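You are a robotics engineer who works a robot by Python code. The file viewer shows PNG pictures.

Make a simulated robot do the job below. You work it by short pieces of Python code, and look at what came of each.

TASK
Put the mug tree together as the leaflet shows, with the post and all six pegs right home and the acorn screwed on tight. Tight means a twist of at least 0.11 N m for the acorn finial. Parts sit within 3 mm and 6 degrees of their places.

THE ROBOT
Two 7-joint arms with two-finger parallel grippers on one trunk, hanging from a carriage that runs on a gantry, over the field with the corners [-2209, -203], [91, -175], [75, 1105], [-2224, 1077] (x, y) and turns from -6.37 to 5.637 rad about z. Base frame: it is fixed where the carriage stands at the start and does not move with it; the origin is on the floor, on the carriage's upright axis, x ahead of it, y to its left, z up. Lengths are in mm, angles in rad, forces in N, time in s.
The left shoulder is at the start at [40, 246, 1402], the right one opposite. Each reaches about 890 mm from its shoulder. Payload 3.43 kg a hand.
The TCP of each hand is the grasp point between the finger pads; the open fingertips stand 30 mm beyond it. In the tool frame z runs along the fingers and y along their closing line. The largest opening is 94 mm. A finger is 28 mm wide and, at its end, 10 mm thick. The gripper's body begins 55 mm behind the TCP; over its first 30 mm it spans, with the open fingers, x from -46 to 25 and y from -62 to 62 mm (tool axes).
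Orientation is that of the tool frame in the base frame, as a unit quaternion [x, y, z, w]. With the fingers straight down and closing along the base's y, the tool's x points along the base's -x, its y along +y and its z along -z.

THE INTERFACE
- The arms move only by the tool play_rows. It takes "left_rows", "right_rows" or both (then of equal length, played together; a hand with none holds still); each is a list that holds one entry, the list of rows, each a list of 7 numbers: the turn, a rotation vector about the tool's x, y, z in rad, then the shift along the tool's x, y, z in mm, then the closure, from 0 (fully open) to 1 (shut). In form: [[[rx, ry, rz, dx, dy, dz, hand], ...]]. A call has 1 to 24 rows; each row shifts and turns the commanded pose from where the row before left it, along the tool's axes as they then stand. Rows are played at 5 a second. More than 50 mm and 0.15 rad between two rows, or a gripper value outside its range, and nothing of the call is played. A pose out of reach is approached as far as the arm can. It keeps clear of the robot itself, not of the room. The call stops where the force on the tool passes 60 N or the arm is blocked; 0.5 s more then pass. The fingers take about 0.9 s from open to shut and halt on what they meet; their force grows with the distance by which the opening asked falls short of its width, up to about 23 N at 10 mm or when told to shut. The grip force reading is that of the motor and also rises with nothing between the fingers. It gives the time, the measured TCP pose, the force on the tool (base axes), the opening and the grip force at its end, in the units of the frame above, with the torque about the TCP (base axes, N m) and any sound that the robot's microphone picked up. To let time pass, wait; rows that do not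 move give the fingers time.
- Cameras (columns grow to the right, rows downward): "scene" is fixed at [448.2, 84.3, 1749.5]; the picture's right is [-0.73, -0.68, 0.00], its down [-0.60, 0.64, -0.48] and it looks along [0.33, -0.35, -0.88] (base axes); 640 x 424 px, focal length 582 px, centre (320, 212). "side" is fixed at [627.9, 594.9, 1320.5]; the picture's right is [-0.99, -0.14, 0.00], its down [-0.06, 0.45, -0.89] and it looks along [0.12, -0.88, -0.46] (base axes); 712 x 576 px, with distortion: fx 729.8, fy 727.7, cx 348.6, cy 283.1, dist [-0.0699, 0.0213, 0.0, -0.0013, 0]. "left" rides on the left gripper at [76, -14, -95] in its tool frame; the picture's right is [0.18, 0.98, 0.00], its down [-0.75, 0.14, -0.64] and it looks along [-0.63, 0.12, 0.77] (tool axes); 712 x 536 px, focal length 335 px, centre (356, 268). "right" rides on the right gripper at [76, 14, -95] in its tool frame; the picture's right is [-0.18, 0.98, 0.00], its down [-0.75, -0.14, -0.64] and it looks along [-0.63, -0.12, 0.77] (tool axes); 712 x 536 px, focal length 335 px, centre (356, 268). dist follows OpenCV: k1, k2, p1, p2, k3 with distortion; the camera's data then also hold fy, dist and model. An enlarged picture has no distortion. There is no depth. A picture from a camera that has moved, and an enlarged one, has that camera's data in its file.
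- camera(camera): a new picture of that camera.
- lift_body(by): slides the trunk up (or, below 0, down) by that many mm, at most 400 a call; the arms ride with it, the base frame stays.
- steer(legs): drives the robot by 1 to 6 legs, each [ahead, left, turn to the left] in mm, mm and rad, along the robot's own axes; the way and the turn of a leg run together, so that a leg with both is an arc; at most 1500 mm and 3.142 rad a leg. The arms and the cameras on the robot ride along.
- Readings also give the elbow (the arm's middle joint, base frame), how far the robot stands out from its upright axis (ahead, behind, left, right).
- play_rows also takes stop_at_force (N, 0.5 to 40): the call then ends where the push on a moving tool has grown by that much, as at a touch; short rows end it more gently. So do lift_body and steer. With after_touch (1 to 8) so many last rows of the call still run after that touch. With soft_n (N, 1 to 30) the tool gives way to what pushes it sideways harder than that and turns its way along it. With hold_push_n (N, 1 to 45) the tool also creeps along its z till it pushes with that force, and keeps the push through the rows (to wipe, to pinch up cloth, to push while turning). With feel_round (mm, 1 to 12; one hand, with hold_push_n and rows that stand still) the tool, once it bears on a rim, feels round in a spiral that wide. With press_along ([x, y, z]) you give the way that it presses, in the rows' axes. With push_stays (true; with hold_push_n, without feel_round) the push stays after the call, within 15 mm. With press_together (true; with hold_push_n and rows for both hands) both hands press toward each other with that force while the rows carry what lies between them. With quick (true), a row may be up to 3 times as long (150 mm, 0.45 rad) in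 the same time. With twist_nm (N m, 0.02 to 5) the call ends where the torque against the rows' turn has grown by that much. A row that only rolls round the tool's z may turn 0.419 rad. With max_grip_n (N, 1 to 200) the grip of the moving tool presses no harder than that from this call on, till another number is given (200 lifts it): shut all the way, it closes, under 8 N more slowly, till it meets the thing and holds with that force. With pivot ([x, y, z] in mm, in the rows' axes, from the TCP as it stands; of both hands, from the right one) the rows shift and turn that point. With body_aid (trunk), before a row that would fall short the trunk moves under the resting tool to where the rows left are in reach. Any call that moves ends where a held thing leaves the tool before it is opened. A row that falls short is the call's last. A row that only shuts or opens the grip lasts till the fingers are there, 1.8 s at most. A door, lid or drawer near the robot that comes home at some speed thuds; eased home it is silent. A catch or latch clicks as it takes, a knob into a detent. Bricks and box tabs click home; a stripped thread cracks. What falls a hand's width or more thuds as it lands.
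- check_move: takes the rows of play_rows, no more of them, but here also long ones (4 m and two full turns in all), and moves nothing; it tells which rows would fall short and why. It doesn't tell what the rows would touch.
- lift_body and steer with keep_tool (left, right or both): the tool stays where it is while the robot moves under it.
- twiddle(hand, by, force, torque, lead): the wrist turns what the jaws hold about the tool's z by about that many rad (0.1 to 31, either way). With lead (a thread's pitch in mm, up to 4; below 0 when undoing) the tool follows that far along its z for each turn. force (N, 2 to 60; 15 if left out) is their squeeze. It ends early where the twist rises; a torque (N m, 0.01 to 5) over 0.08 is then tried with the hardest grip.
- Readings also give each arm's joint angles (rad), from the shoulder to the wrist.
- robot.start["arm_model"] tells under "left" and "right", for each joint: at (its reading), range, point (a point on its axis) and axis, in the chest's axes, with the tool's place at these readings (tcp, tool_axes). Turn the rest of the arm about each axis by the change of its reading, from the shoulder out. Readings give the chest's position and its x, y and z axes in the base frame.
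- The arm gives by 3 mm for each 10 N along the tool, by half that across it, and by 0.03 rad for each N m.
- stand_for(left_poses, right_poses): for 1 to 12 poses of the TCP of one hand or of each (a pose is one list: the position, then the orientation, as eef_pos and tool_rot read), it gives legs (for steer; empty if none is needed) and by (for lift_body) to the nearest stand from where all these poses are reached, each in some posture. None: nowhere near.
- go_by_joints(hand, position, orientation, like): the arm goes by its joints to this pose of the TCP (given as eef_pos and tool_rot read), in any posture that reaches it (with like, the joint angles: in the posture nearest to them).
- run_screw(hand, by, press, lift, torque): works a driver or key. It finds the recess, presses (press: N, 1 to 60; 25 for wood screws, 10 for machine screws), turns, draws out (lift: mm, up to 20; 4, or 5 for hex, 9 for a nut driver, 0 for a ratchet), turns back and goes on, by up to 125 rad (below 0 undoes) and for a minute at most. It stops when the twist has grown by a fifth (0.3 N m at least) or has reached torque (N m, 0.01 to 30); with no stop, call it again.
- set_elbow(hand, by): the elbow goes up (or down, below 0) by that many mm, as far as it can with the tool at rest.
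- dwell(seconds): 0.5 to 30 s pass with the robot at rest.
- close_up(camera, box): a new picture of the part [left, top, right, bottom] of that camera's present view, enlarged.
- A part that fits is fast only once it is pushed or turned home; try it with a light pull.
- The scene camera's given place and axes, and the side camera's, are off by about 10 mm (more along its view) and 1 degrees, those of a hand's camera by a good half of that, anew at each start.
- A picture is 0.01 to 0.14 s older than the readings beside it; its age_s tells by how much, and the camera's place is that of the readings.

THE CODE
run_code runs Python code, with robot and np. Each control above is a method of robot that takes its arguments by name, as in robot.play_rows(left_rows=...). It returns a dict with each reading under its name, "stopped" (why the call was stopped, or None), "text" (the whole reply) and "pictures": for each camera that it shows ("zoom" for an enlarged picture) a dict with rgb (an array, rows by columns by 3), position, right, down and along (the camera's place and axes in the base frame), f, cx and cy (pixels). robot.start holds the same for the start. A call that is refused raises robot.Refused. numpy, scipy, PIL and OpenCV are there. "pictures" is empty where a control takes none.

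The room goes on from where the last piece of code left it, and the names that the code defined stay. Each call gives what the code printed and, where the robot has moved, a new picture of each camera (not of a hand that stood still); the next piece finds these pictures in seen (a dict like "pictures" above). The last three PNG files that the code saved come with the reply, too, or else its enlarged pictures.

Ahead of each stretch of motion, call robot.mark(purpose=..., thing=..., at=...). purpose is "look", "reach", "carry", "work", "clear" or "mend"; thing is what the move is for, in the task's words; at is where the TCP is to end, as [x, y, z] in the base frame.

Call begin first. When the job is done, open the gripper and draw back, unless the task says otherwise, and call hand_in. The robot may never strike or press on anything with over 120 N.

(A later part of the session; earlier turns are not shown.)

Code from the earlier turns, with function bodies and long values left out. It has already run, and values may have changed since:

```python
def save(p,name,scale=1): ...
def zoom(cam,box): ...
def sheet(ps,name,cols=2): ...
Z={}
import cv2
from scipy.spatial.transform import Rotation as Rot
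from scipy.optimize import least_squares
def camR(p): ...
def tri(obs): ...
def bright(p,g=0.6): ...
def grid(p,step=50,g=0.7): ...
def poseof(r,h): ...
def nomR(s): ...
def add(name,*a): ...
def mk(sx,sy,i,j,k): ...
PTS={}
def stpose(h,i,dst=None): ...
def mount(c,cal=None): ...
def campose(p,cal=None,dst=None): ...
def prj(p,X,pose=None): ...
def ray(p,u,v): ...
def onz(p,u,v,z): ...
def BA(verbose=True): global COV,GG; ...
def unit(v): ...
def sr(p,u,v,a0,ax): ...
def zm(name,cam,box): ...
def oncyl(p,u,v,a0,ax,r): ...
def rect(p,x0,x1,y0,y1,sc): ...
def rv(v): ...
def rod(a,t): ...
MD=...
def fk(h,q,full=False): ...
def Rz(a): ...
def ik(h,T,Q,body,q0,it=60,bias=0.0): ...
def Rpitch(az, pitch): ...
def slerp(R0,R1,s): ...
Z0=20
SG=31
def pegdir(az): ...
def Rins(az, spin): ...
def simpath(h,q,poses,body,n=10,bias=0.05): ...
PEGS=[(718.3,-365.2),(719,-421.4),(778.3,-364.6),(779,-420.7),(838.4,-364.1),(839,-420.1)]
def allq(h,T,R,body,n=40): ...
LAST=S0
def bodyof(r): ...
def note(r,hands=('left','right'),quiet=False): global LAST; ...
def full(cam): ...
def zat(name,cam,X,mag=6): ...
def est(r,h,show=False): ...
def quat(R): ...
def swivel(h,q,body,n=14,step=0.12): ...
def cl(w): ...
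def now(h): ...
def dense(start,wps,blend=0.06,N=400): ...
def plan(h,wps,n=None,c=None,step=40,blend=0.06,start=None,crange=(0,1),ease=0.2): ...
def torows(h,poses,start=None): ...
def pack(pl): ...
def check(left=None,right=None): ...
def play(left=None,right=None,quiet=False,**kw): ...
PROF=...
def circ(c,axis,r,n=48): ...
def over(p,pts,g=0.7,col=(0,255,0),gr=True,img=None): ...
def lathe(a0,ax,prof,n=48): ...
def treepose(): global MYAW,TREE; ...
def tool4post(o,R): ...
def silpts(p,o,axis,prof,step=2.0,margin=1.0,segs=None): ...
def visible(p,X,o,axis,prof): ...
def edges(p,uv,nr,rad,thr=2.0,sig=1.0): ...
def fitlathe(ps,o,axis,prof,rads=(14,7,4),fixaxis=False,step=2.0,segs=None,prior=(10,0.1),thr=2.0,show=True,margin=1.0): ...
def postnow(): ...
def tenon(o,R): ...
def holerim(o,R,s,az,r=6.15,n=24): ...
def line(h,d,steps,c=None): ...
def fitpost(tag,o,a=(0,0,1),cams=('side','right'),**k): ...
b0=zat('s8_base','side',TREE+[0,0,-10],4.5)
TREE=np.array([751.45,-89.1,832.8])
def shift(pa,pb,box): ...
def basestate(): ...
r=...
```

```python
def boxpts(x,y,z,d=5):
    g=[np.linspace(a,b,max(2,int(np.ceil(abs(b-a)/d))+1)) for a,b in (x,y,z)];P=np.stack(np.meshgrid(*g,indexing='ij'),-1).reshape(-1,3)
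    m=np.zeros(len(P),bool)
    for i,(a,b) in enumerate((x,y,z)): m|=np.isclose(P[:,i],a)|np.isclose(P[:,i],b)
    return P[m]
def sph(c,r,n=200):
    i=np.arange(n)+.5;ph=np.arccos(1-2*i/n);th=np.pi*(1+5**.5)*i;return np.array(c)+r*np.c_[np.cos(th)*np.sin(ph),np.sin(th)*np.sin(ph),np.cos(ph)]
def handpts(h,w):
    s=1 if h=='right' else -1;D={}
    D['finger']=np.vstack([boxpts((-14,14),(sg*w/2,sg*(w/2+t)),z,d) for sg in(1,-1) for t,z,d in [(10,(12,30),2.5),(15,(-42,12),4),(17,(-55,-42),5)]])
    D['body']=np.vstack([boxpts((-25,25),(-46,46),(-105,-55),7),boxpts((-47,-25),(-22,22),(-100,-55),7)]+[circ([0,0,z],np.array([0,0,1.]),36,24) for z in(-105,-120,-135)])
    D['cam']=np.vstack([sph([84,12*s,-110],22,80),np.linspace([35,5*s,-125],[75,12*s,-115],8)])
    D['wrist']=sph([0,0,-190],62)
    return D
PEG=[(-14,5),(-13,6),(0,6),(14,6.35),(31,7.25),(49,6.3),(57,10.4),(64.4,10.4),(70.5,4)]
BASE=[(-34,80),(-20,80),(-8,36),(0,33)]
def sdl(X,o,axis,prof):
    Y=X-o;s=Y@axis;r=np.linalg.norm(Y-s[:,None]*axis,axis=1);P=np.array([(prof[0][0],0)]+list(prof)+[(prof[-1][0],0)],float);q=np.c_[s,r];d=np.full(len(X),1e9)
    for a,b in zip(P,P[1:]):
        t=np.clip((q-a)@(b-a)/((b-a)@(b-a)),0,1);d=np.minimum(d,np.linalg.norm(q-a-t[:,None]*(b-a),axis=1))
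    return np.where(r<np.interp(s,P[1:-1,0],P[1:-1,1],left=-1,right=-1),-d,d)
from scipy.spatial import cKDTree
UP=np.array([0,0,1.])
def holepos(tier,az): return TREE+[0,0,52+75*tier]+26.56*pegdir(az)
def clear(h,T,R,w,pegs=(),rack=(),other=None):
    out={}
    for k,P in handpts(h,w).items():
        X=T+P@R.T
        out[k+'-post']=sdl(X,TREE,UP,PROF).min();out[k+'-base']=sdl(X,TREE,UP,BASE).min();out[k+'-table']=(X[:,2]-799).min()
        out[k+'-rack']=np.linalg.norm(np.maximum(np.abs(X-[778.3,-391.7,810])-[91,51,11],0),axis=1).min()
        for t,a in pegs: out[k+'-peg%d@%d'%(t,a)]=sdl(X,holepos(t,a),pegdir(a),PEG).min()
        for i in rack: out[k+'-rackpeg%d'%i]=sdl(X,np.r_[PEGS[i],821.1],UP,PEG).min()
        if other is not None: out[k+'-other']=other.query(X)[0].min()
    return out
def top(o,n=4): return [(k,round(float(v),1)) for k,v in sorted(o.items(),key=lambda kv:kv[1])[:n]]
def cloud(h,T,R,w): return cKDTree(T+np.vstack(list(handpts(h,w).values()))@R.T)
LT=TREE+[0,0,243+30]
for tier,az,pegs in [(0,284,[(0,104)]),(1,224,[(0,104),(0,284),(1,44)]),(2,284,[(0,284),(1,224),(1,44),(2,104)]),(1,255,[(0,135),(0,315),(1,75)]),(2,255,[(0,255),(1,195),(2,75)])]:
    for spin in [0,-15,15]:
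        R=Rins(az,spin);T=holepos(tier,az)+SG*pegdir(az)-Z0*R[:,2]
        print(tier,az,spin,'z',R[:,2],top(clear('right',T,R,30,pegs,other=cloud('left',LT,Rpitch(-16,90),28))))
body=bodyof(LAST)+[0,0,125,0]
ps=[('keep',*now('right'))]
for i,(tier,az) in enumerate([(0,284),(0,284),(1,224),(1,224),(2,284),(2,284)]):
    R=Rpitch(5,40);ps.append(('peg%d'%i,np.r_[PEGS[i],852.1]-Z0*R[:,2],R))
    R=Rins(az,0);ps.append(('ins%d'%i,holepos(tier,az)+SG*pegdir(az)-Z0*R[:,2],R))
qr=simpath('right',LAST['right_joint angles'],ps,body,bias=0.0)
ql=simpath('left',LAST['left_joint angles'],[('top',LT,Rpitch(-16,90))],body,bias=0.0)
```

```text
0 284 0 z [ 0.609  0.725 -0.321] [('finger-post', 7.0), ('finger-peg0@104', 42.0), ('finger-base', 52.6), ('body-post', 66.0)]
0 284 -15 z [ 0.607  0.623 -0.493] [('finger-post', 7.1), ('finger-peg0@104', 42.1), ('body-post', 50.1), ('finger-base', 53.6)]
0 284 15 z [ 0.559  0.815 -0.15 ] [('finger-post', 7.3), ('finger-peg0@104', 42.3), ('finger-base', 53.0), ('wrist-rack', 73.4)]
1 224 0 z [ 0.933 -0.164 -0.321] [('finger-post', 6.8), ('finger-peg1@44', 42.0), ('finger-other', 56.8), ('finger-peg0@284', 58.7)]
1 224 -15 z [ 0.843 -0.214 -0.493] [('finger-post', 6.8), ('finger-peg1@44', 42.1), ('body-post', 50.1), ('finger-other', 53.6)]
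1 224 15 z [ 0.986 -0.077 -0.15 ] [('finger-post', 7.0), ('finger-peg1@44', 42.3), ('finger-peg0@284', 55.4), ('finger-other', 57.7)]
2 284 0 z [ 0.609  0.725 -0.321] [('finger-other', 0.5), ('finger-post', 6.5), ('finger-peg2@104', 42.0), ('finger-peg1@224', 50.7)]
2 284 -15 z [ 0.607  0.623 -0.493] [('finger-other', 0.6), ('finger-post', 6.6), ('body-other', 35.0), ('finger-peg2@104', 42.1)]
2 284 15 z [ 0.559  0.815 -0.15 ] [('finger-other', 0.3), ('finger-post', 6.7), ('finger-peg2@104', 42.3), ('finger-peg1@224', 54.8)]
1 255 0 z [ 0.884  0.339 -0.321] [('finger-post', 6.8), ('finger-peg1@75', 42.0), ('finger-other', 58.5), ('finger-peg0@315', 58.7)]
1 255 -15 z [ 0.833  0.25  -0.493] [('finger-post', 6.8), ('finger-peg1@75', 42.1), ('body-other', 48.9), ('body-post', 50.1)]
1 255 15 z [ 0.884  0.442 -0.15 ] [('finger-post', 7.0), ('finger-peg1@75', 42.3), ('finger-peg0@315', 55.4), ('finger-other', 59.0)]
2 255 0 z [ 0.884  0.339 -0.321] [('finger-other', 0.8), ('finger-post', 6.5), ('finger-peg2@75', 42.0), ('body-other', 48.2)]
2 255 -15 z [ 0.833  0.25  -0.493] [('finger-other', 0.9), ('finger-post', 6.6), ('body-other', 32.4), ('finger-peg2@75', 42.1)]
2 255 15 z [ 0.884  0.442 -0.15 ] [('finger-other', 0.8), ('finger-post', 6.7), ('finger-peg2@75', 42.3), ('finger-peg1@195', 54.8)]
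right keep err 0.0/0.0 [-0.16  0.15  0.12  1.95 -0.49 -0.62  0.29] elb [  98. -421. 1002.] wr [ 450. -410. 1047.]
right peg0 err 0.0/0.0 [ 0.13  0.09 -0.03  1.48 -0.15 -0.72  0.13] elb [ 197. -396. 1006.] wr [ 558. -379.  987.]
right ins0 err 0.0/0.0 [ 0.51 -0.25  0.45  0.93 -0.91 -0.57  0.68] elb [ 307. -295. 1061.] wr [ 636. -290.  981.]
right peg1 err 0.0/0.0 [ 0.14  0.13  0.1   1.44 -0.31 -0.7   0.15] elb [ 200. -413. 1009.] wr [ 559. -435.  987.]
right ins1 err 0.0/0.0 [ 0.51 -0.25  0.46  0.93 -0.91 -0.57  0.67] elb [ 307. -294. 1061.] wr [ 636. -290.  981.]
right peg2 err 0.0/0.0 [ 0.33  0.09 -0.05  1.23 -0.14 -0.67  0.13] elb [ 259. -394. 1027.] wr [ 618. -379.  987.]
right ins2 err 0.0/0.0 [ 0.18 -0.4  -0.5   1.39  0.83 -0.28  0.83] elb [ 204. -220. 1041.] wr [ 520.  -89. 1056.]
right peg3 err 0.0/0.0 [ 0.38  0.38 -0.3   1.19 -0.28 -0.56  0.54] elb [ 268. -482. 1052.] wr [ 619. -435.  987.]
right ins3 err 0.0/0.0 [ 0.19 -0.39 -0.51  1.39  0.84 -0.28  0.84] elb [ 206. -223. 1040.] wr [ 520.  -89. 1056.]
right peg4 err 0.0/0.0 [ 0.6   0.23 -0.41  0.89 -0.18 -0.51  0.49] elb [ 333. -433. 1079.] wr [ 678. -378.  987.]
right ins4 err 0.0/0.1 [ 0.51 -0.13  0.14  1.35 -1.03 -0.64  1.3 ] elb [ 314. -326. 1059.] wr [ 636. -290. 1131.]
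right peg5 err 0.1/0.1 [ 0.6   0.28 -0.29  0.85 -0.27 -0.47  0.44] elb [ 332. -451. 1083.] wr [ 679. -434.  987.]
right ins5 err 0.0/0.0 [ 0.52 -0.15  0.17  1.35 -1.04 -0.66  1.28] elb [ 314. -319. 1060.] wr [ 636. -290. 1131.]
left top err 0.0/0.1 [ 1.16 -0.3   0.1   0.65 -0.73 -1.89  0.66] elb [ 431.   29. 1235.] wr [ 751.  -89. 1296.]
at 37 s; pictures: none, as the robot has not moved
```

```python
robot.mark(purpose='work',thing='post',at=(now('left')[0]-[0,0,2]).tolist())
r=play(line('left',[0,0,-1],[3,6,8,8]),quiet=True);print(r['left_ft_force'],basestate())
robot.mark(purpose='reach',thing='post',at=LT.tolist())
r=play(line('left',[0,0,1],[2],c=cl(74))+line('left',[0,0,1],[2],c=cl(74)),quiet=True);print(r['left_ft_force'],r['left_grip_width'],basestate())
o1,a1=fitpost('15',TREE)
r=note(robot.lift_body(by=125,keep_tool='right'))
o1,a1=fitpost('16',TREE,cams=('side','right','scene'));print(basestate())
sheet([grid(b0),grid(Z['s_b'])],'a.png')
```

```text
t 37.6 stopped None | ["left joints allow a turn about the tool's z of: [4.363, -2.967]"] body [  81.9   -119.6   1211.9     -0.001] out [697.0, 94.0, 404.0, 409.0]
[-2.5, 0.8, 9.0] ((np.float32(2.28), np.float32(-0.04), 1.0), (np.float32(1.41), np.float32(-0.38), 0.98))
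t 38.6 stopped None | ["left joints allow a turn about the tool's z of: [4.363, -2.967]"] body [  81.8   -119.7   1211.7     -0.001] out [702.0, 94.0, 404.0, 409.0]
[0.1, 0.4, -0.1] 74.4 ((np.float32(2.33), np.float32(-0.04), 0.99), (np.float32(2.22), np.float32(0.05), 0.88))
fit [750.93 -89.5  833.01] [ 0.001 -0.     1.   ] n [84, 117, 116, 123] med px 0.52 moved [-0.52 -0.4   0.21]
left [ 738.9  -84.5 1083.8] d eef/fk/cam [ 0.7 -0.1 -0.3] [-0.2 -0.   0.5] [-0.5  0.1 -0.2] rot mrad [-1.8 -0.6 -0.8] [1.6 0.9 1.9]
   F [-0.2, -0.8, -0.9] M [-0.02, -0.02, 0.03] w 74.4 g 0.0 q [0.489, 0.304, -0.955, 1.491, 0.562, -0.082, 0.49] elb [296.0, 206.6, 1050.8]
right [ 614.5 -367.   960.4] d eef/fk/cam [-0.5 -0.3 -0.2] [0.5 0.3 0.6] [ 0.   0.  -0.5] rot mrad [ 0.6  1.  -1. ] [-1.1 -1.   0.4]
   F [0.2, 0.4, 0.3] M [0.0, 0.03, -0.02] w 38.1 g 0.1 q [-0.161, 0.152, 0.122, 1.95, -0.49, -0.616, 0.29] elb [100.1, -421.8, 1002.9]
t 41.1 stopped None | [] body [  82.1   -119.4   1337.1     -0.001] out [702.0, 94.0, 405.0, 380.0]
fit [751.03 -89.29 833.49] [0. 0. 1.] n [117, 96, 146, 148, 75] med px 0.68 moved [-0.42 -0.19  0.69]
((np.float32(2.11), np.float32(-0.1), 0.95), (np.float32(2.53), np.float32(-0.08), 0.94))
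at 41 s; pictures: scene, left, side, a.png
```

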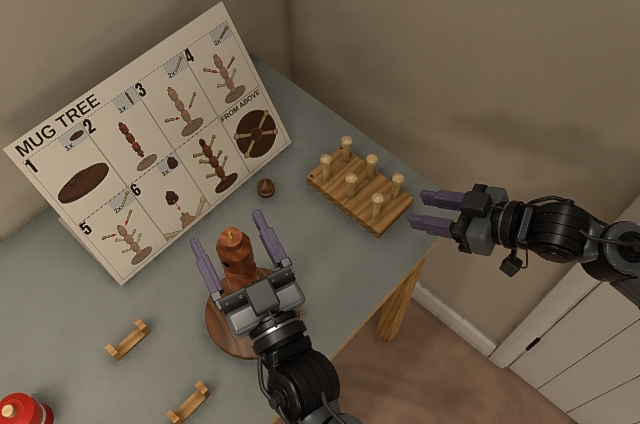

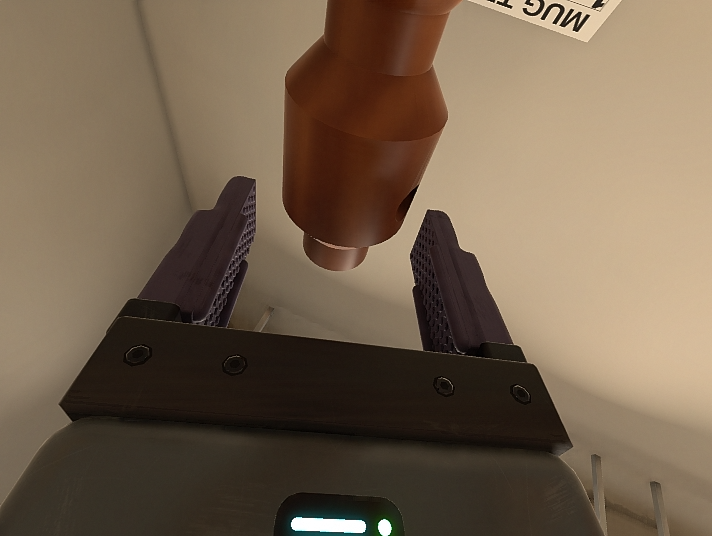

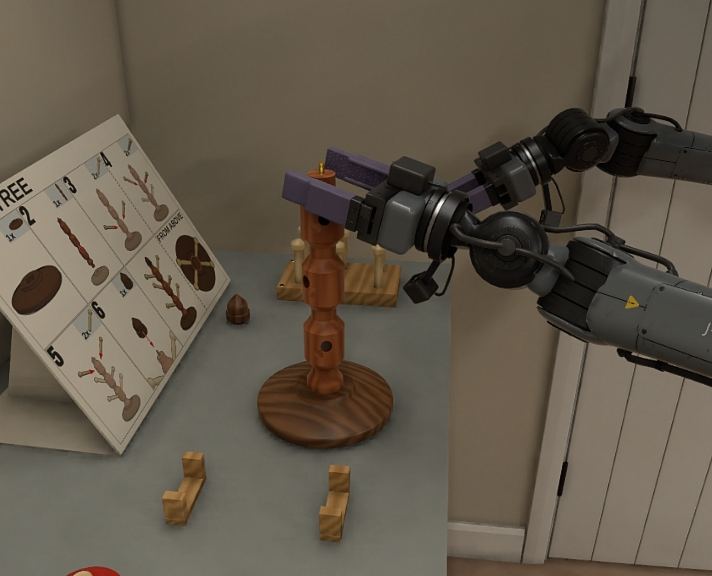

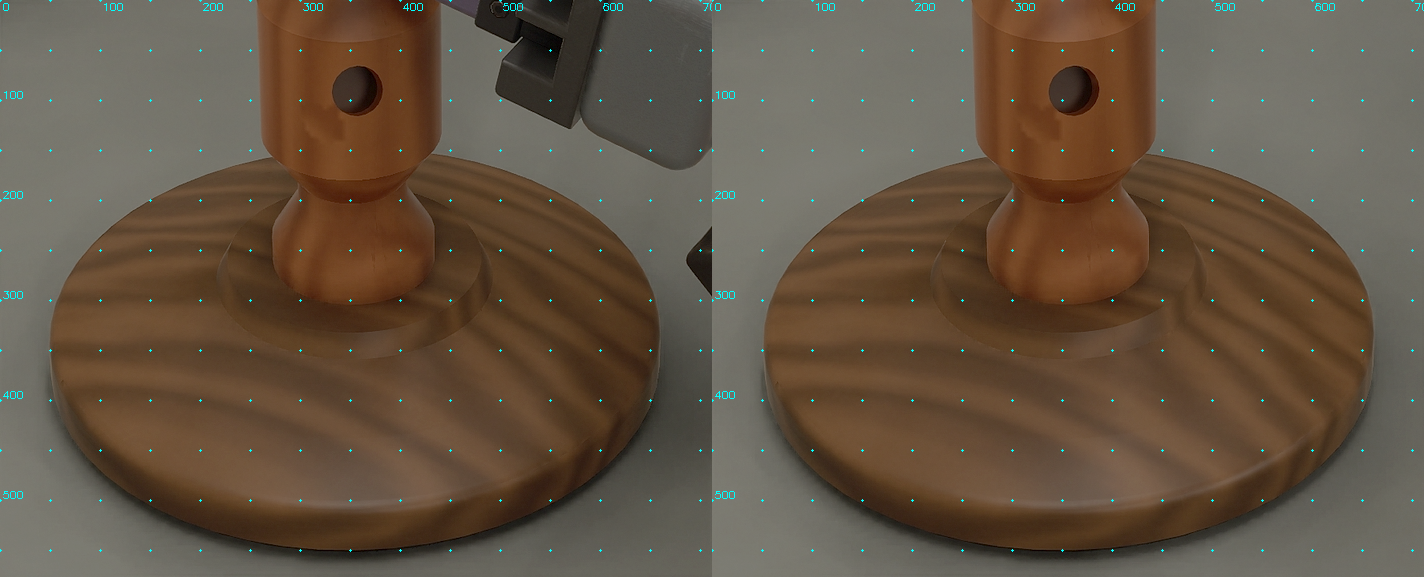

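```python
TREE=np.array([750.95,-89.35,833.1]);LT=TREE+[0,0,243+30]
RZ=821.1
def fitpeg(tag,o,a,cams,mr=3.5,**k):
    ps=[]
    for c in cams: ps.append(zat({'side':'s','scene':'c','left':'l','right':'r'}[c]+tag,c,o+30*np.asarray(a),mr if c=='right' else 6))
    fitpeg.ps=ps
    return fitlathe(ps,o,a,PEG,**k)
ims=[]
for i in range(2):
    o,a=fitpeg('17_%d'%i,np.r_[PEGS[i],RZ]+[-0.3,1,0],UP,['side','scene','right'],segs=range(2,8),rads=(8,5,3),step=1.5)
    PEGS[i]=tuple((o+31*a)[:2]);ims+=[over(p,lathe(o,a,PEG[2:],24)) for p in fitpeg.ps]
sheet(ims,'a.png',cols=3);print(PEGS)
RL=Rpitch(-76,90);T,Q=now('left')
pl=plan('left',[(TREE+[-12,4,283],Rpitch(-22,35)),(LT+[0,0,16],RL)],c=cl(50),crange=(0.6,1),step=42,blend=0.1);print(len(pl))
print([top(clear('left',t,R,94*(1-c)),1)[0][1] for t,R,c in pl])
RG=Rpitch(8,40)
def pickT(i): return np.r_[PEGS[i],RZ+SG]-Z0*RG[:,2]
pr=plan('right',[(pickT(0)-40*RG[:,2],RG)],n=8,c=cl(32))
print(top(clear('right',pickT(0),RG,32,rack=range(6)),6),top(clear('right',pickT(0),RG,14,rack=[0]),2))
r=check(pl,pr)
```

```text
fit [ 718.22 -364.8   822.37] [ 0.    -0.002  1.   ] n [64, 58, 78] med px 0.70 moved [ 0.22 -0.6   1.27]
fit [ 718.96 -420.9   822.26] [ 0.002 -0.     1.   ] n [35, 63, 77] med px 0.55 moved [ 0.26 -0.5   1.16]
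[(np.float64(718.2257198574433), np.float64(-364.87631043067285)), (np.float64(719.0309881884264), np.float64(-420.9064733231879)), (778.3, -364.6), (779, -420.7), (838.4, -364.1), (839, -420.1)]
20
[16.3, 17.5, 19.3, 21.3, 22.8, 23.0, 22.8, 22.7, 22.8, 22.9, 22.3, 21.8, 20.7, 19.5, 18.0, 16.7, 15.3, 14.1, 12.8, 11.5]
[('finger-rackpeg0', 7.2), ('finger-rack', 13.9), ('finger-rackpeg1', 14.3), ('finger-table', 35.9), ('finger-rackpeg2', 36.5), ('body-rackpeg1', 41.1)] [('finger-rackpeg0', -0.2), ('finger-rack', 13.9)]
check: every row is in reach
at 41 s; pictures: scene, side
```

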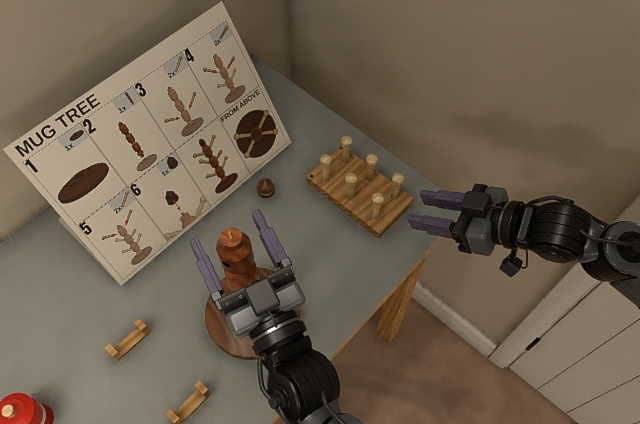

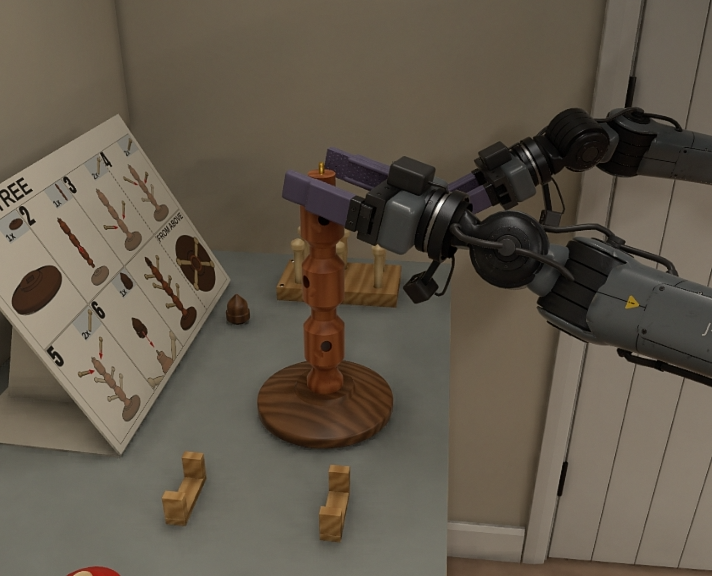

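```python
RZ=822.2
pl=plan('left',[(TREE+[-12,4,298],Rpitch(-22,35)),(LT+[0,0,22],RL)],c=cl(54),crange=(0.7,1),step=40,blend=0.1);print(len(pl))
pr=plan('right',[(pickT(0)-40*RG[:,2],RG)],n=10,c=cl(32))
robot.mark(purpose='reach',thing='post',at=LT.tolist())
r=play(pl,pr)
o,a=fitpeg('18',np.r_[PEGS[0],RZ],UP,['right'],mr=1.6,segs=range(2,8),rads=(14,7,4),step=1.0,fixaxis=True)
ims=[over(p,lathe(o,a,PEG[2:],24)) for p in fitpeg.ps]
p=zat('l18','left',TREE+[0,0,215],1.8);o1,a1=fitlathe([p],TREE,UP,PROF,fixaxis=True,prior=(1,0.1));ims.append(over(p,lathe(TREE,UP,PROF,24)))
sheet(ims,'a.png')
```

```text
21
left [ 747.7  -88.1 1128.1] d eef/fk/cam [-0.6 -0.   0.7] [ 0.6 -0.2 -0.5] [ 0.   0.2 -0.2] rot mrad [-0.5 -0.3 -0.3] [ 0.8  0.6 -0.8]
   F [0.0, 0.7, -0.1] M [0.0, -0.02, 0.03] w 53.9 g 0.2 q [1.812, -0.291, -2.552, 0.496, -1.103, 1.018, 1.218] elb [437.3, 10.5, 1388.8]
right [ 673.  -369.9  892. ] d eef/fk/cam [ 0.3 -0.4  0.2] [-0.   0.1  0.5] [-0.3  0.3 -0.7] rot mrad [ 0.3  0.5 -0.5] [-0.4  0.6  0.5]
   F [0.3, 0.2, -0.1] M [-0.01, 0.03, 0.02] w 31.9 g 0.0 q [0.051, 0.127, 0.01, 1.646, -0.295, -0.798, 0.211] elb [169.1, -409.8, 1003.8]
t 45.9 stopped None | ["left joints allow a turn about the tool's z of: [4.363, -1.745]", "right joints allow a turn about the tool's z of: [0.873, -5.061]"] body [  82.    -119.4   1337.6     -0.001] out [718.0, 94.0, 318.0, 345.0]
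fit [ 720.25 -364.35  821.73] [-0. -0.  1.] n [115] med px 0.48 moved [ 2.03  0.53 -0.47]
fit [751.08 -88.96 833.1 ] [-0. -0.  1.] n [118] med px 0.52 moved [ 0.13  0.39 -0.  ]
at 46 s; pictures: scene, right, left, side, a.png
```

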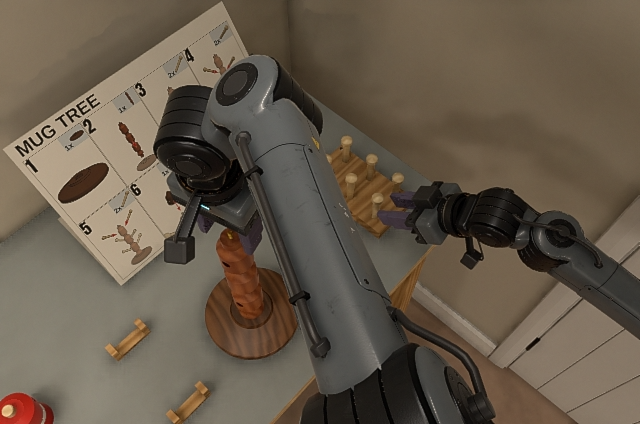

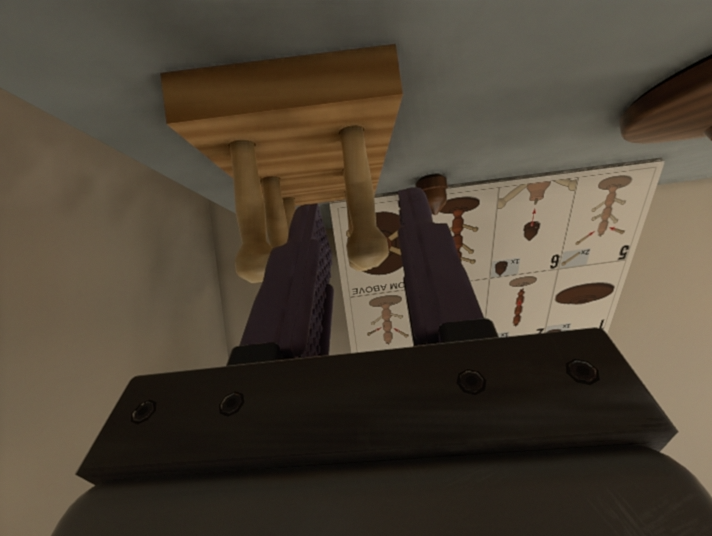

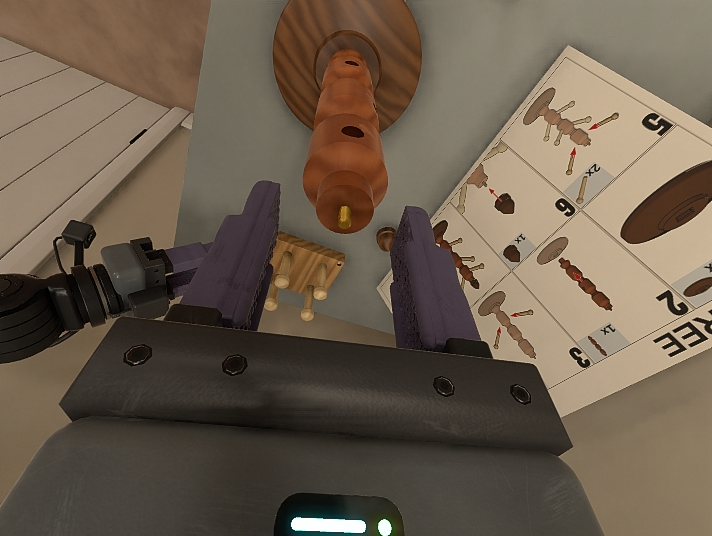

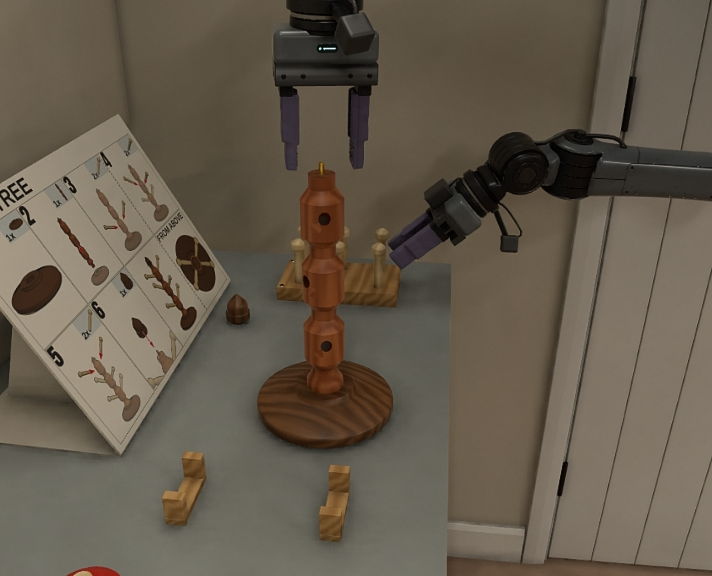

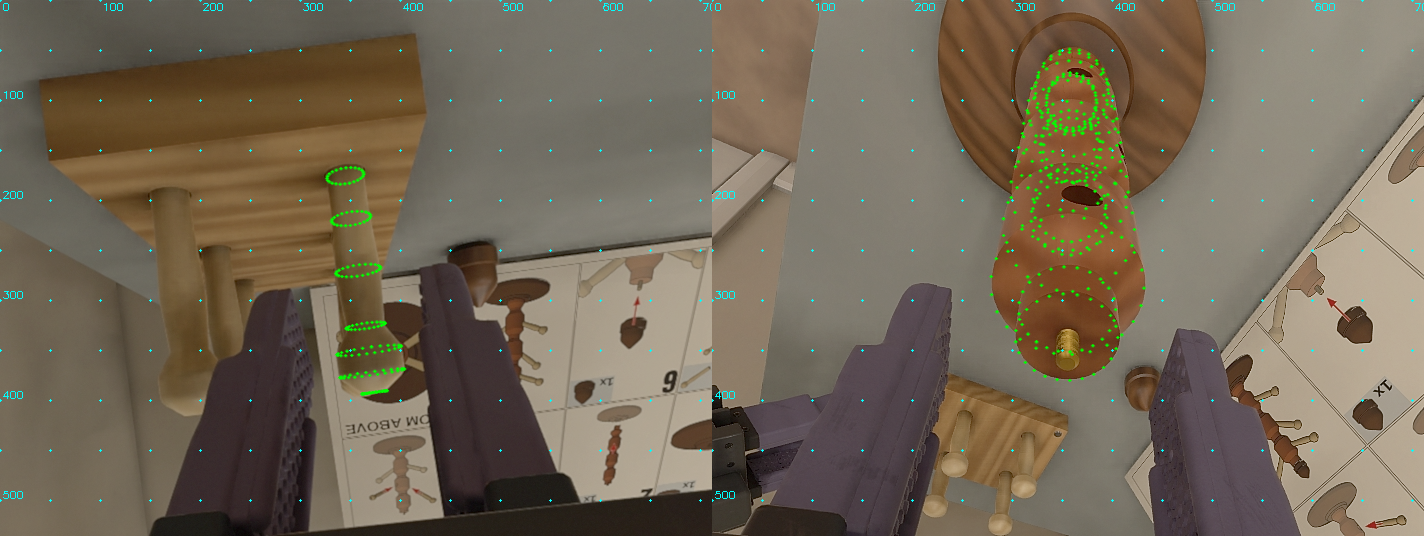

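```python
T,Q=now('left');n=9;pl=[]
for k in range(1,n+1):
    f=np.interp(k,[0,1,8,9],[0,0.07,0.93,1])
    pl.append((T+(LT+[0,0,9]-T)*f,Q@Rz(np.pi*f),cl(54-10*f)))
check(pl)
try: r=play(pl)
except robot.Refused as e: print('refused',e)
zat('r19_c','right',PTS['C']+[0,-10,-5],4);zat('r19_d','right',PTS['D']+[0,10,-5],4)
b=np.r_[PEGS[0],RZ];zat('r19_p','right',b+[0,0,36],3.2)
p=zat('l19','left',TREE+[0,0,215],1.8);o1,a1=fitlathe([p],TREE,UP,PROF,fixaxis=True,prior=(1,0.1))
sheet([grid(Z['r19_c']),grid(Z['r19_d']),grid(Z['r19_p']),over(p,lathe(TREE,UP,PROF,24)+[holerim(TREE,np.eye(3),52+75*t,a) for t,a in[(0,284.1),(1,224.1),(2,284.1)]])],'a.png')
```

```text
check: left hand would fall short: row 7, 8, 9 (row 7: joint 3 at its end (1 is at the shoulder); short by 2.0 mm and 0.332 rad; another posture of the arm reaches the last pose; with body_aid the robot looks for a place from which the rows are in reach)
left [ 749.9  -89.7 1116.2] d eef/fk/cam [ 0.3  0.1 -0.5] [0.4 0.4 0.2] [-0.7 -0.5  0.3] rot mrad [-0.3  0.2  0.3] [-0.5 -0.5 -0.7]
   F [-0.4, 0.3, -1.4] M [0.01, 0.03, -0.01] w 43.0 g 0.1 q [1.768, -0.309, -2.569, 0.433, -1.112, 1.03, -1.726] elb [439.2, 6.5, 1374.3]
right [ 673.3 -370.   892.4] d eef/fk/cam [ 0.2 -0.4  0. ] [0.1 0.2 0.8] [-0.3  0.2 -0.9] rot mrad [ 0.2 -0.6 -0.3] [-0.3  1.3  0.3]
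   F [0.5, 0.1, -0.8] M [-0.03, 0.03, 0.01] w 31.9 g 0.0 q [0.051, 0.127, 0.01, 1.648, -0.295, -0.798, 0.211] elb [169.1, -409.8, 1003.8]
t 48.4 stopped None | ['left hand out of reach, approached as far as the arm can: row 9 (row 9: joint 3 at its end (1 is at the shoulder); short by 3.0 mm and 0.227 rad)', "left joints allow a turn about the tool's z of: [1.396, -4.712]"] body [  82.2   -119.4   1337.2     -0.001] out [739.0, 94.0, 318.0, 345.0]
fit [750.27 -88.43 833.1 ] [ 0. -0.  1.] n [111] med px 0.47 moved [-0.68  0.92  0.  ]
at 48 s; pictures: scene, left, side, a.png
```

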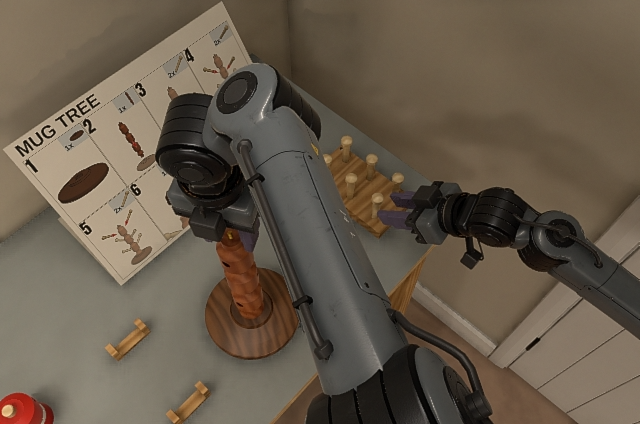

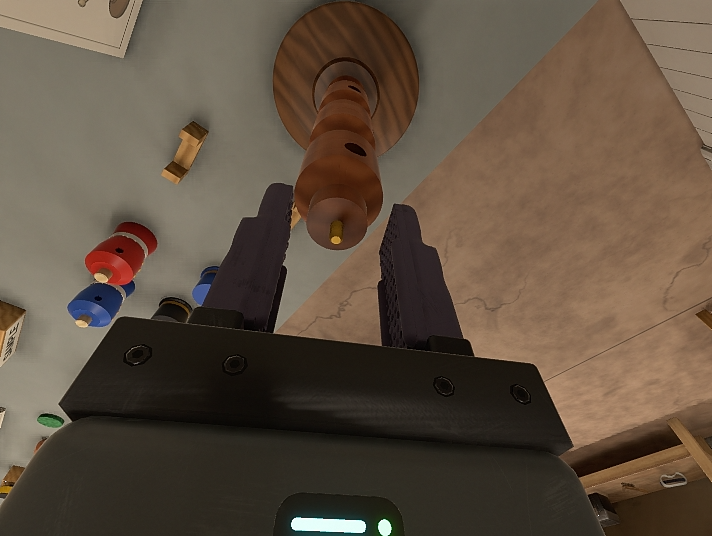

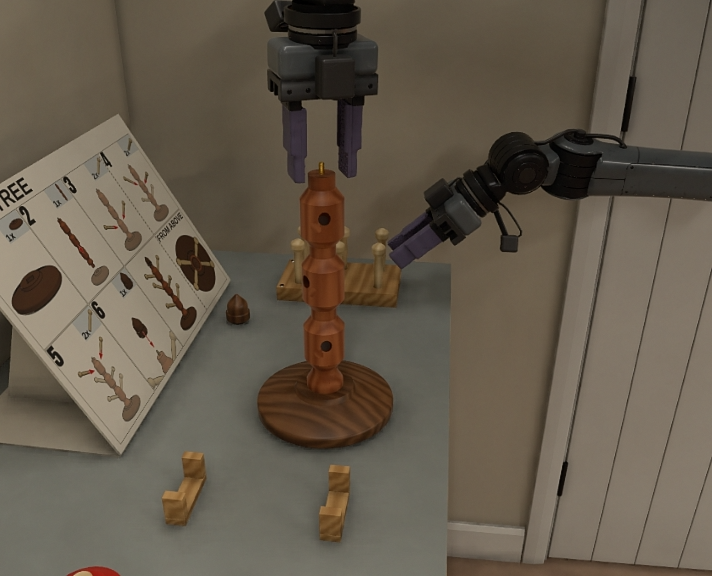

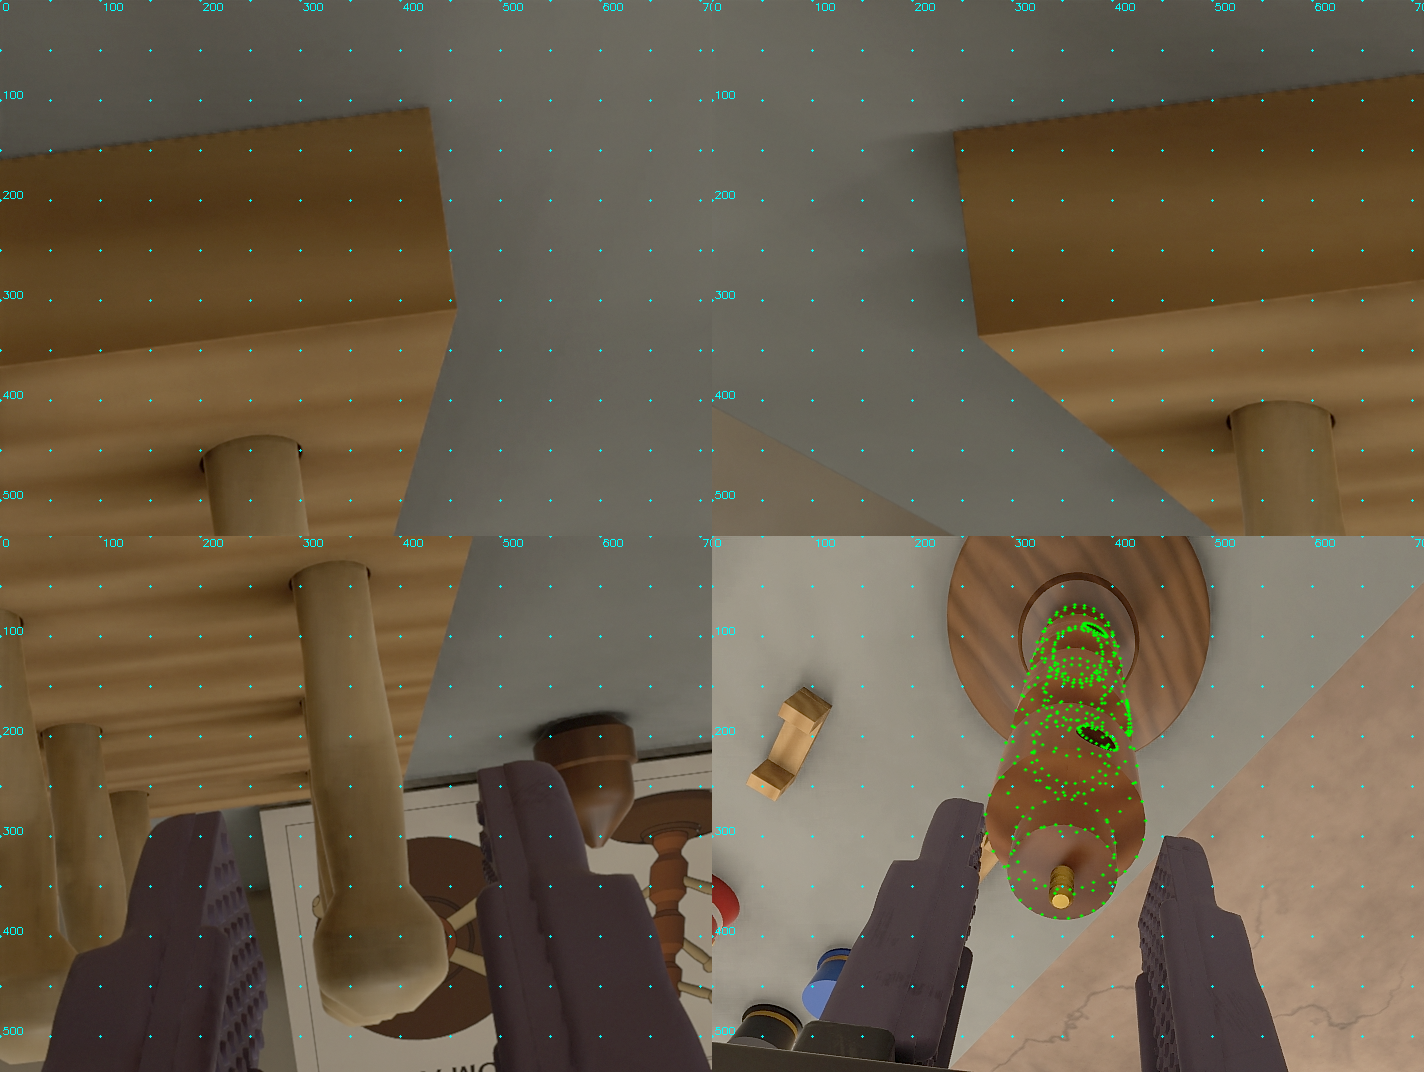

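```python
swivel('left',LAST['left_joint angles'],bodyof(LAST),n=8)
b=bodyof(LAST)
for db in [(0,0,0,0),(0,0,-30,0),(0,0,-60,0),(0,0,-100,0),(0,0,40,0),(0,-40,0,0),(0,-40,-60,0)]:
    for dt in [(0,0,0),(-25,15,0)]:
        out=[]
        for q3 in [-2.55,-2.4,-2.2,-2.0]:
            def f(x):
                t,R=fk('left',np.r_[x[:2],q3,x[2:]]);return np.r_[t+(b+db)[:3]-LT-dt,300*Rot.from_matrix(R@Rpitch(104,90).T).as_rotvec()]
            x=least_squares(f,[1.77,-0.3,0.43,-1.1,1.03,-1.9]).x;out.append('q3 %.2f: q2 %.2f q4 %.2f q5 %.2f q6 %.2f'%(q3,x[1],x[2],x[3],x[4]))
        print(db,dt,' | '.join(out))
T,Q=now('left');print(Q)
check(plan('left',[(LT+[0,0,-8],Q)],n=4))
check(plan('left',[(LT+[0,0,-8],Rpitch(104,90))],n=4))
```

```text
1 [ 1.82 -0.27 -2.56  0.56 -1.    1.   -1.61] [ 441.   20. 1392.]
1 [ 1.83 -0.27 -2.57  0.57 -1.    1.   -1.6 ] [ 441.   20. 1393.]
1 [ 1.83 -0.27 -2.57  0.57 -1.    1.   -1.6 ] [ 441.   20. 1393.]
1 [ 1.83 -0.27 -2.57  0.57 -1.    1.   -1.6 ] [ 441.   20. 1393.]
1 [ 1.83 -0.27 -2.57  0.57 -1.    1.   -1.6 ] [ 441.   20. 1393.]
1 [ 1.83 -0.27 -2.57  0.57 -1.    1.   -1.6 ] [ 441.   20. 1393.]
1 [ 1.83 -0.27 -2.57  0.57 -1.    1.   -1.6 ] [ 441.   20. 1393.]
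1 [ 1.83 -0.27 -2.57  0.57 -1.    1.   -1.6 ] [ 441.   20. 1393.]
-1 [ 1.77 -0.31 -2.57  0.44 -1.11  1.03 -1.72] [ 439.    8. 1375.]
-1 [ 1.77 -0.31 -2.57  0.44 -1.11  1.03 -1.72] [ 439.    8. 1375.]
-1 [ 1.77 -0.31 -2.57  0.44 -1.11  1.03 -1.72] [ 439.    8. 1375.]
-1 [ 1.77 -0.31 -2.57  0.44 -1.11  1.03 -1.72] [ 439.    8. 1375.]
-1 [ 1.77 -0.31 -2.57  0.44 -1.11  1.03 -1.72] [ 439.    8. 1375.]
-1 [ 1.77 -0.31 -2.57  0.44 -1.11  1.03 -1.72] [ 439.    8. 1375.]
-1 [ 1.77 -0.31 -2.57  0.44 -1.11  1.03 -1.72] [ 439.    8. 1375.]
-1 [ 1.77 -0.31 -2.57  0.44 -1.11  1.03 -1.72] [ 439.    8. 1375.]
(0, 0, 0, 0) (0, 0, 0) q3 -2.55: q2 -0.29 q4 0.50 q5 -1.10 q6 0.98 | q3 -2.40: q2 -0.27 q4 0.46 q5 -1.24 q6 0.85 | q3 -2.20: q2 -0.26 q4 0.40 q5 -1.38 q6 0.66 | q3 -2.00: q2 -0.24 q4 0.33 q5 -1.47 q6 0.46
(0, 0, 0, 0) (-25, 15, 0) q3 -2.55: q2 -0.39 q4 0.13 q5 -1.46 q6 1.00 | q3 -2.40: q2 -0.35 q4 0.20 q5 -1.47 q6 0.86 | q3 -2.20: q2 -0.25 q4 0.41 q5 -1.43 q6 0.67 | q3 -2.00: q2 -0.24 q4 0.34 q5 -1.52 q6 0.47
(0, 0, -30, 0) (0, 0, 0) q3 -2.55: q2 -0.29 q4 0.53 q5 -1.12 q6 1.02 | q3 -2.40: q2 -0.27 q4 0.49 q5 -1.27 q6 0.88 | q3 -2.20: q2 -0.25 q4 0.41 q5 -1.41 q6 0.69 | q3 -2.00: q2 -0.24 q4 0.34 q5 -1.50 q6 0.48
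(0, 0, -30, 0) (-25, 15, 0) q3 -2.55: q2 -0.38 q4 0.20 q5 -1.48 q6 1.03 | q3 -2.40: q2 -0.33 q4 0.28 q5 -1.48 q6 0.89 | q3 -2.20: q2 -0.24 q4 0.42 q5 -1.47 q6 0.70 | q3 -2.00: q2 -0.23 q4 0.35 q5 -1.56 q6 0.49
(0, 0, -60, 0) (0, 0, 0) q3 -2.55: q2 -0.28 q4 0.56 q5 -1.13 q6 1.05 | q3 -2.40: q2 -0.26 q4 0.51 q5 -1.30 q6 0.91 | q3 -2.20: q2 -0.25 q4 0.43 q5 -1.45 q6 0.72 | q3 -2.00: q2 -0.24 q4 0.36 q5 -1.54 q6 0.51
(0, 0, -60, 0) (-25, 15, 0) q3 -2.55: q2 -0.35 q4 0.29 q5 -1.47 q6 1.07 | q3 -2.40: q2 -0.27 q4 0.47 q5 -1.40 q6 0.93 | q3 -2.20: q2 -0.24 q4 0.44 q5 -1.51 q6 0.73 | q3 -2.00: q2 -0.23 q4 0.36 q5 -1.59 q6 0.52
(0, 0, -100, 0) (0, 0, 0) q3 -2.55: q2 -0.27 q4 0.60 q5 -1.15 q6 1.09 | q3 -2.40: q2 -0.26 q4 0.54 q5 -1.33 q6 0.95 | q3 -2.20: q2 -0.24 q4 0.45 q5 -1.49 q6 0.75 | q3 -2.00: q2 -0.23 q4 0.37 q5 -1.58 q6 0.54
(0, 0, -100, 0) (-25, 15, 0) q3 -2.55: q2 -0.30 q4 0.51 q5 -1.34 q6 1.12 | q3 -2.40: q2 -0.24 q4 0.56 q5 -1.39 q6 0.97 | q3 -2.20: q2 -0.23 q4 0.46 q5 -1.55 q6 0.76 | q3 -2.00: q2 -0.22 q4 0.38 q5 -1.64 q6 0.55
(0, 0, 40, 0) (0, 0, 0) q3 -2.55: q2 -0.30 q4 0.47 q5 -1.06 q6 0.94 | q3 -2.40: q2 -0.28 q4 0.43 q5 -1.20 q6 0.80 | q3 -2.20: q2 -0.26 q4 0.38 q5 -1.33 q6 0.62 | q3 -2.00: q2 -0.25 q4 0.32 q5 -1.41 q6 0.42
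(0, 0, 40, 0) (-25, 15, 0) q3 -2.55: q2 -0.40 q4 0.09 q5 -1.40 q6 0.96 | q3 -2.40: q2 -0.36 q4 0.15 q5 -1.41 q6 0.82 | q3 -2.20: q2 -0.25 q4 0.39 q5 -1.38 q6 0.63 | q3 -2.00: q2 -0.24 q4 0.32 q5 -1.46 q6 0.43
(0, -40, 0, 0) (0, 0, 0) q3 -2.55: q2 -0.24 q4 0.51 q5 -1.14 q6 0.98 | q3 -2.40: q2 -0.22 q4 0.46 q5 -1.28 q6 0.85 | q3 -2.20: q2 -0.20 q4 0.40 q5 -1.41 q6 0.65 | q3 -2.00: q2 -0.19 q4 0.33 q5 -1.49 q6 0.46
(0, -40, 0, 0) (-25, 15, 0) q3 -2.55: q2 -0.36 q4 0.00 q5 -1.58 q6 0.98 | q3 -2.40: q2 -0.06 q4 0.89 q5 -1.07 q6 0.78 | q3 -2.20: q2 -0.32 q4 0.05 q5 -1.59 q6 0.65 | q3 -2.00: q2 -0.07 q4 0.59 q5 -1.46 q6 0.46
(0, -40, -60, 0) (0, 0, 0) q3 -2.55: q2 -0.23 q4 0.56 q5 -1.19 q6 1.04 | q3 -2.40: q2 -0.21 q4 0.51 q5 -1.34 q6 0.90 | q3 -2.20: q2 -0.19 q4 0.43 q5 -1.48 q6 0.71 | q3 -2.00: q2 -0.18 q4 0.35 q5 -1.57 q6 0.50
(0, -40, -60, 0) (-25, 15, 0) q3 -2.55: q2 -0.33 q4 0.14 q5 -1.63 q6 1.04 | q3 -2.40: q2 -0.30 q4 0.17 q5 -1.63 q6 0.89 | q3 -2.20: q2 -0.11 q4 0.63 q5 -1.44 q6 0.71 | q3 -2.00: q2 -0.17 q4 0.36 q5 -1.62 q6 0.51
[[ 0.472 -0.881  0.025]
 [-0.881 -0.473 -0.035]
 [ 0.043 -0.005 -0.999]]
check: every row is in reach
check: left hand would fall short: row 2, 3 (row 2: joint 3 at its end (1 is at the shoulder); short by 5.0 mm and 0.07 rad; another posture of the arm reaches the last pose; with body_aid the robot looks for a place from which the rows are in reach)
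at 48 s; pictures: scene, side
```

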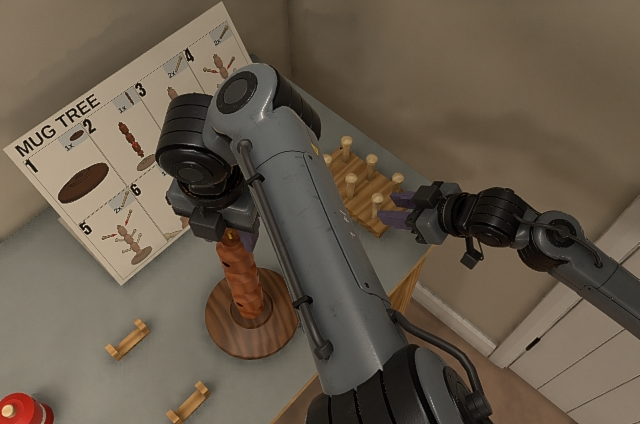

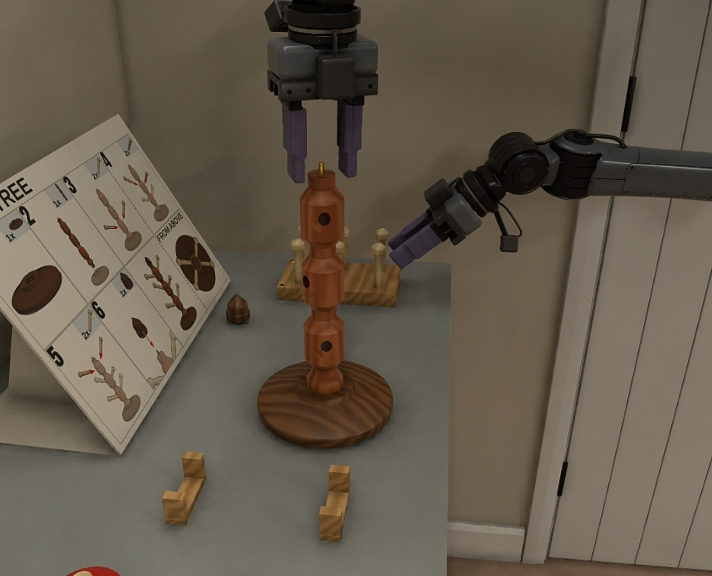

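```python
from scipy.optimize import minimize
def bestq(h,T,R,body,q0):
    Rb=Rz(body[3]);T=Rb.T@(np.array(T)-body[:3]);R=Rb.T@R;lo,hi=MD[h]['rng'].T
    def eq(x):
        t,Q=fk(h,x[:7]);return np.r_[(t-T)/300,Rot.from_matrix(Q@R.T).as_rotvec()]
    s=minimize(lambda x:-x[7],np.r_[q0,0],constraints=[dict(type='eq',fun=eq),dict(type='ineq',fun=lambda x:np.r_[x[:7]-lo,hi-x[:7]]-x[7])],method='SLSQP',options=dict(maxiter=60))
    return (round(s.x[7],3) if np.abs(eq(s.x)).max()<1e-3 else None),np.round(s.x[:7],2)
b=bodyof(LAST)
for db in [(0,0,0,0),(5,-45,0,0),(5,-45,-40,0),(5,0,0,-0.08),(5,-30,-30,-0.08),(5,-30,-40,-0.14),(5,-45,40,0),(5,-45,0,-0.05),(5,-45,0,0.05)]:
    B=b+db
    print(db,'L',bestq('left',LT,Rpitch(104,90),B,LAST['left_joint angles']),'Ldown',bestq('left',LT,Rpitch(104,90),B,[1.07,-.3,-.2,.8,.15,-1.89,2.1])[0],'R5',bestq('right',pickT(5),RG,B,[0.6,0.28,-0.29,0.85,-0.27,-0.47,0.44]))
for dt in [(-20,0,0),(-30,10,0),(-35,30,0)]:
    print(dt,bestq('left',LT+dt,Rpitch(104,90),b,LAST['left_joint angles']))
```

```text
(0, 0, 0, 0) L (np.float64(-0.137), array([ 1.8 , -0.32, -2.7 ,  0.52, -0.91,  1.11, -1.78])) Ldown 0.097 R5 (np.float64(0.822), array([ 1.1 ,  0.55, -1.74,  0.86, -0.13, -0.17,  1.66]))
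(5, -45, 0, 0) L (np.float64(0.096), array([ 1.77, -0.22, -2.47,  0.49, -1.23,  0.91, -2.11])) Ldown 0.029 R5 (np.float64(0.885), array([ 1.07,  0.52, -1.68,  0.92, -0.15, -0.27,  1.63]))
(5, -45, -40, 0) L (np.float64(0.033), array([ 1.86, -0.22, -2.53,  0.54, -1.21,  1.01, -2.08])) Ldown -0.037 R5 (np.float64(0.998), array([ 1.07,  0.6 , -1.54,  1.06, -0.24, -0.35,  1.56]))
(5, 0, 0, -0.08) L (np.float64(0.199), array([ 1.79, -0.16, -2.37,  0.56, -1.27,  0.81, -2.05])) Ldown 0.007 R5 (np.float64(0.681), array([ 0.82,  0.35, -0.86,  0.72, -0.31, -0.27,  0.87]))
(5, -30, -30, -0.08) L (np.float64(0.215), array([ 1.89, -0.06, -2.35,  0.73, -1.25,  0.8 , -2.03])) Ldown -0.073 R5 (np.float64(0.858), array([ 1.1 ,  0.46, -1.59,  0.89, -0.23, -0.25,  1.55]))
(5, -30, -40, -0.14) L (np.float64(0.24), array([ 1.95,  0.07, -2.33,  0.9 , -1.23,  0.74, -1.95])) Ldown -0.133 R5 (np.float64(0.763), array([ 1.1 ,  0.36, -1.54,  0.82, -0.27, -0.23,  1.48]))
(5, -45, 40, 0) L (np.float64(0.114), array([ 1.69, -0.22, -2.45,  0.45, -1.2 ,  0.85, -2.11])) Ldown 0.104 R5 (np.float64(0.678), array([ 0.71,  0.33, -0.77,  0.71, -0.2 , -0.29,  0.79]))
(5, -45, 0, -0.05) L (np.float64(0.23), array([ 1.82, -0.07, -2.34,  0.68, -1.24,  0.76, -2.06])) Ldown -0.012 R5 (np.float64(0.799), array([ 1.12,  0.42, -1.77,  0.83, -0.14, -0.23,  1.68]))
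(5, -45, 0, 0.05) L (np.float64(-0.074), array([ 1.79, -0.29, -2.64,  0.52, -1.01,  1.06, -1.93])) Ldown 0.074 R5 (np.float64(0.962), array([ 1.03,  0.61, -1.6 ,  1.  , -0.14, -0.31,  1.59]))
(-20, 0, 0) (np.float64(0.124), array([ 1.78, -0.28, -2.44,  0.52, -1.22,  0.9 , -2.02]))
(-30, 10, 0) (np.float64(0.231), array([ 1.85, -0.17, -2.33,  0.73, -1.19,  0.77, -1.94]))
(-35, 30, 0) (np.float64(0.282), array([ 1.87, -0.08, -2.28,  0.85, -1.18,  0.7 , -1.93]))
at 48 s; pictures: none, as the robot has not moved
```

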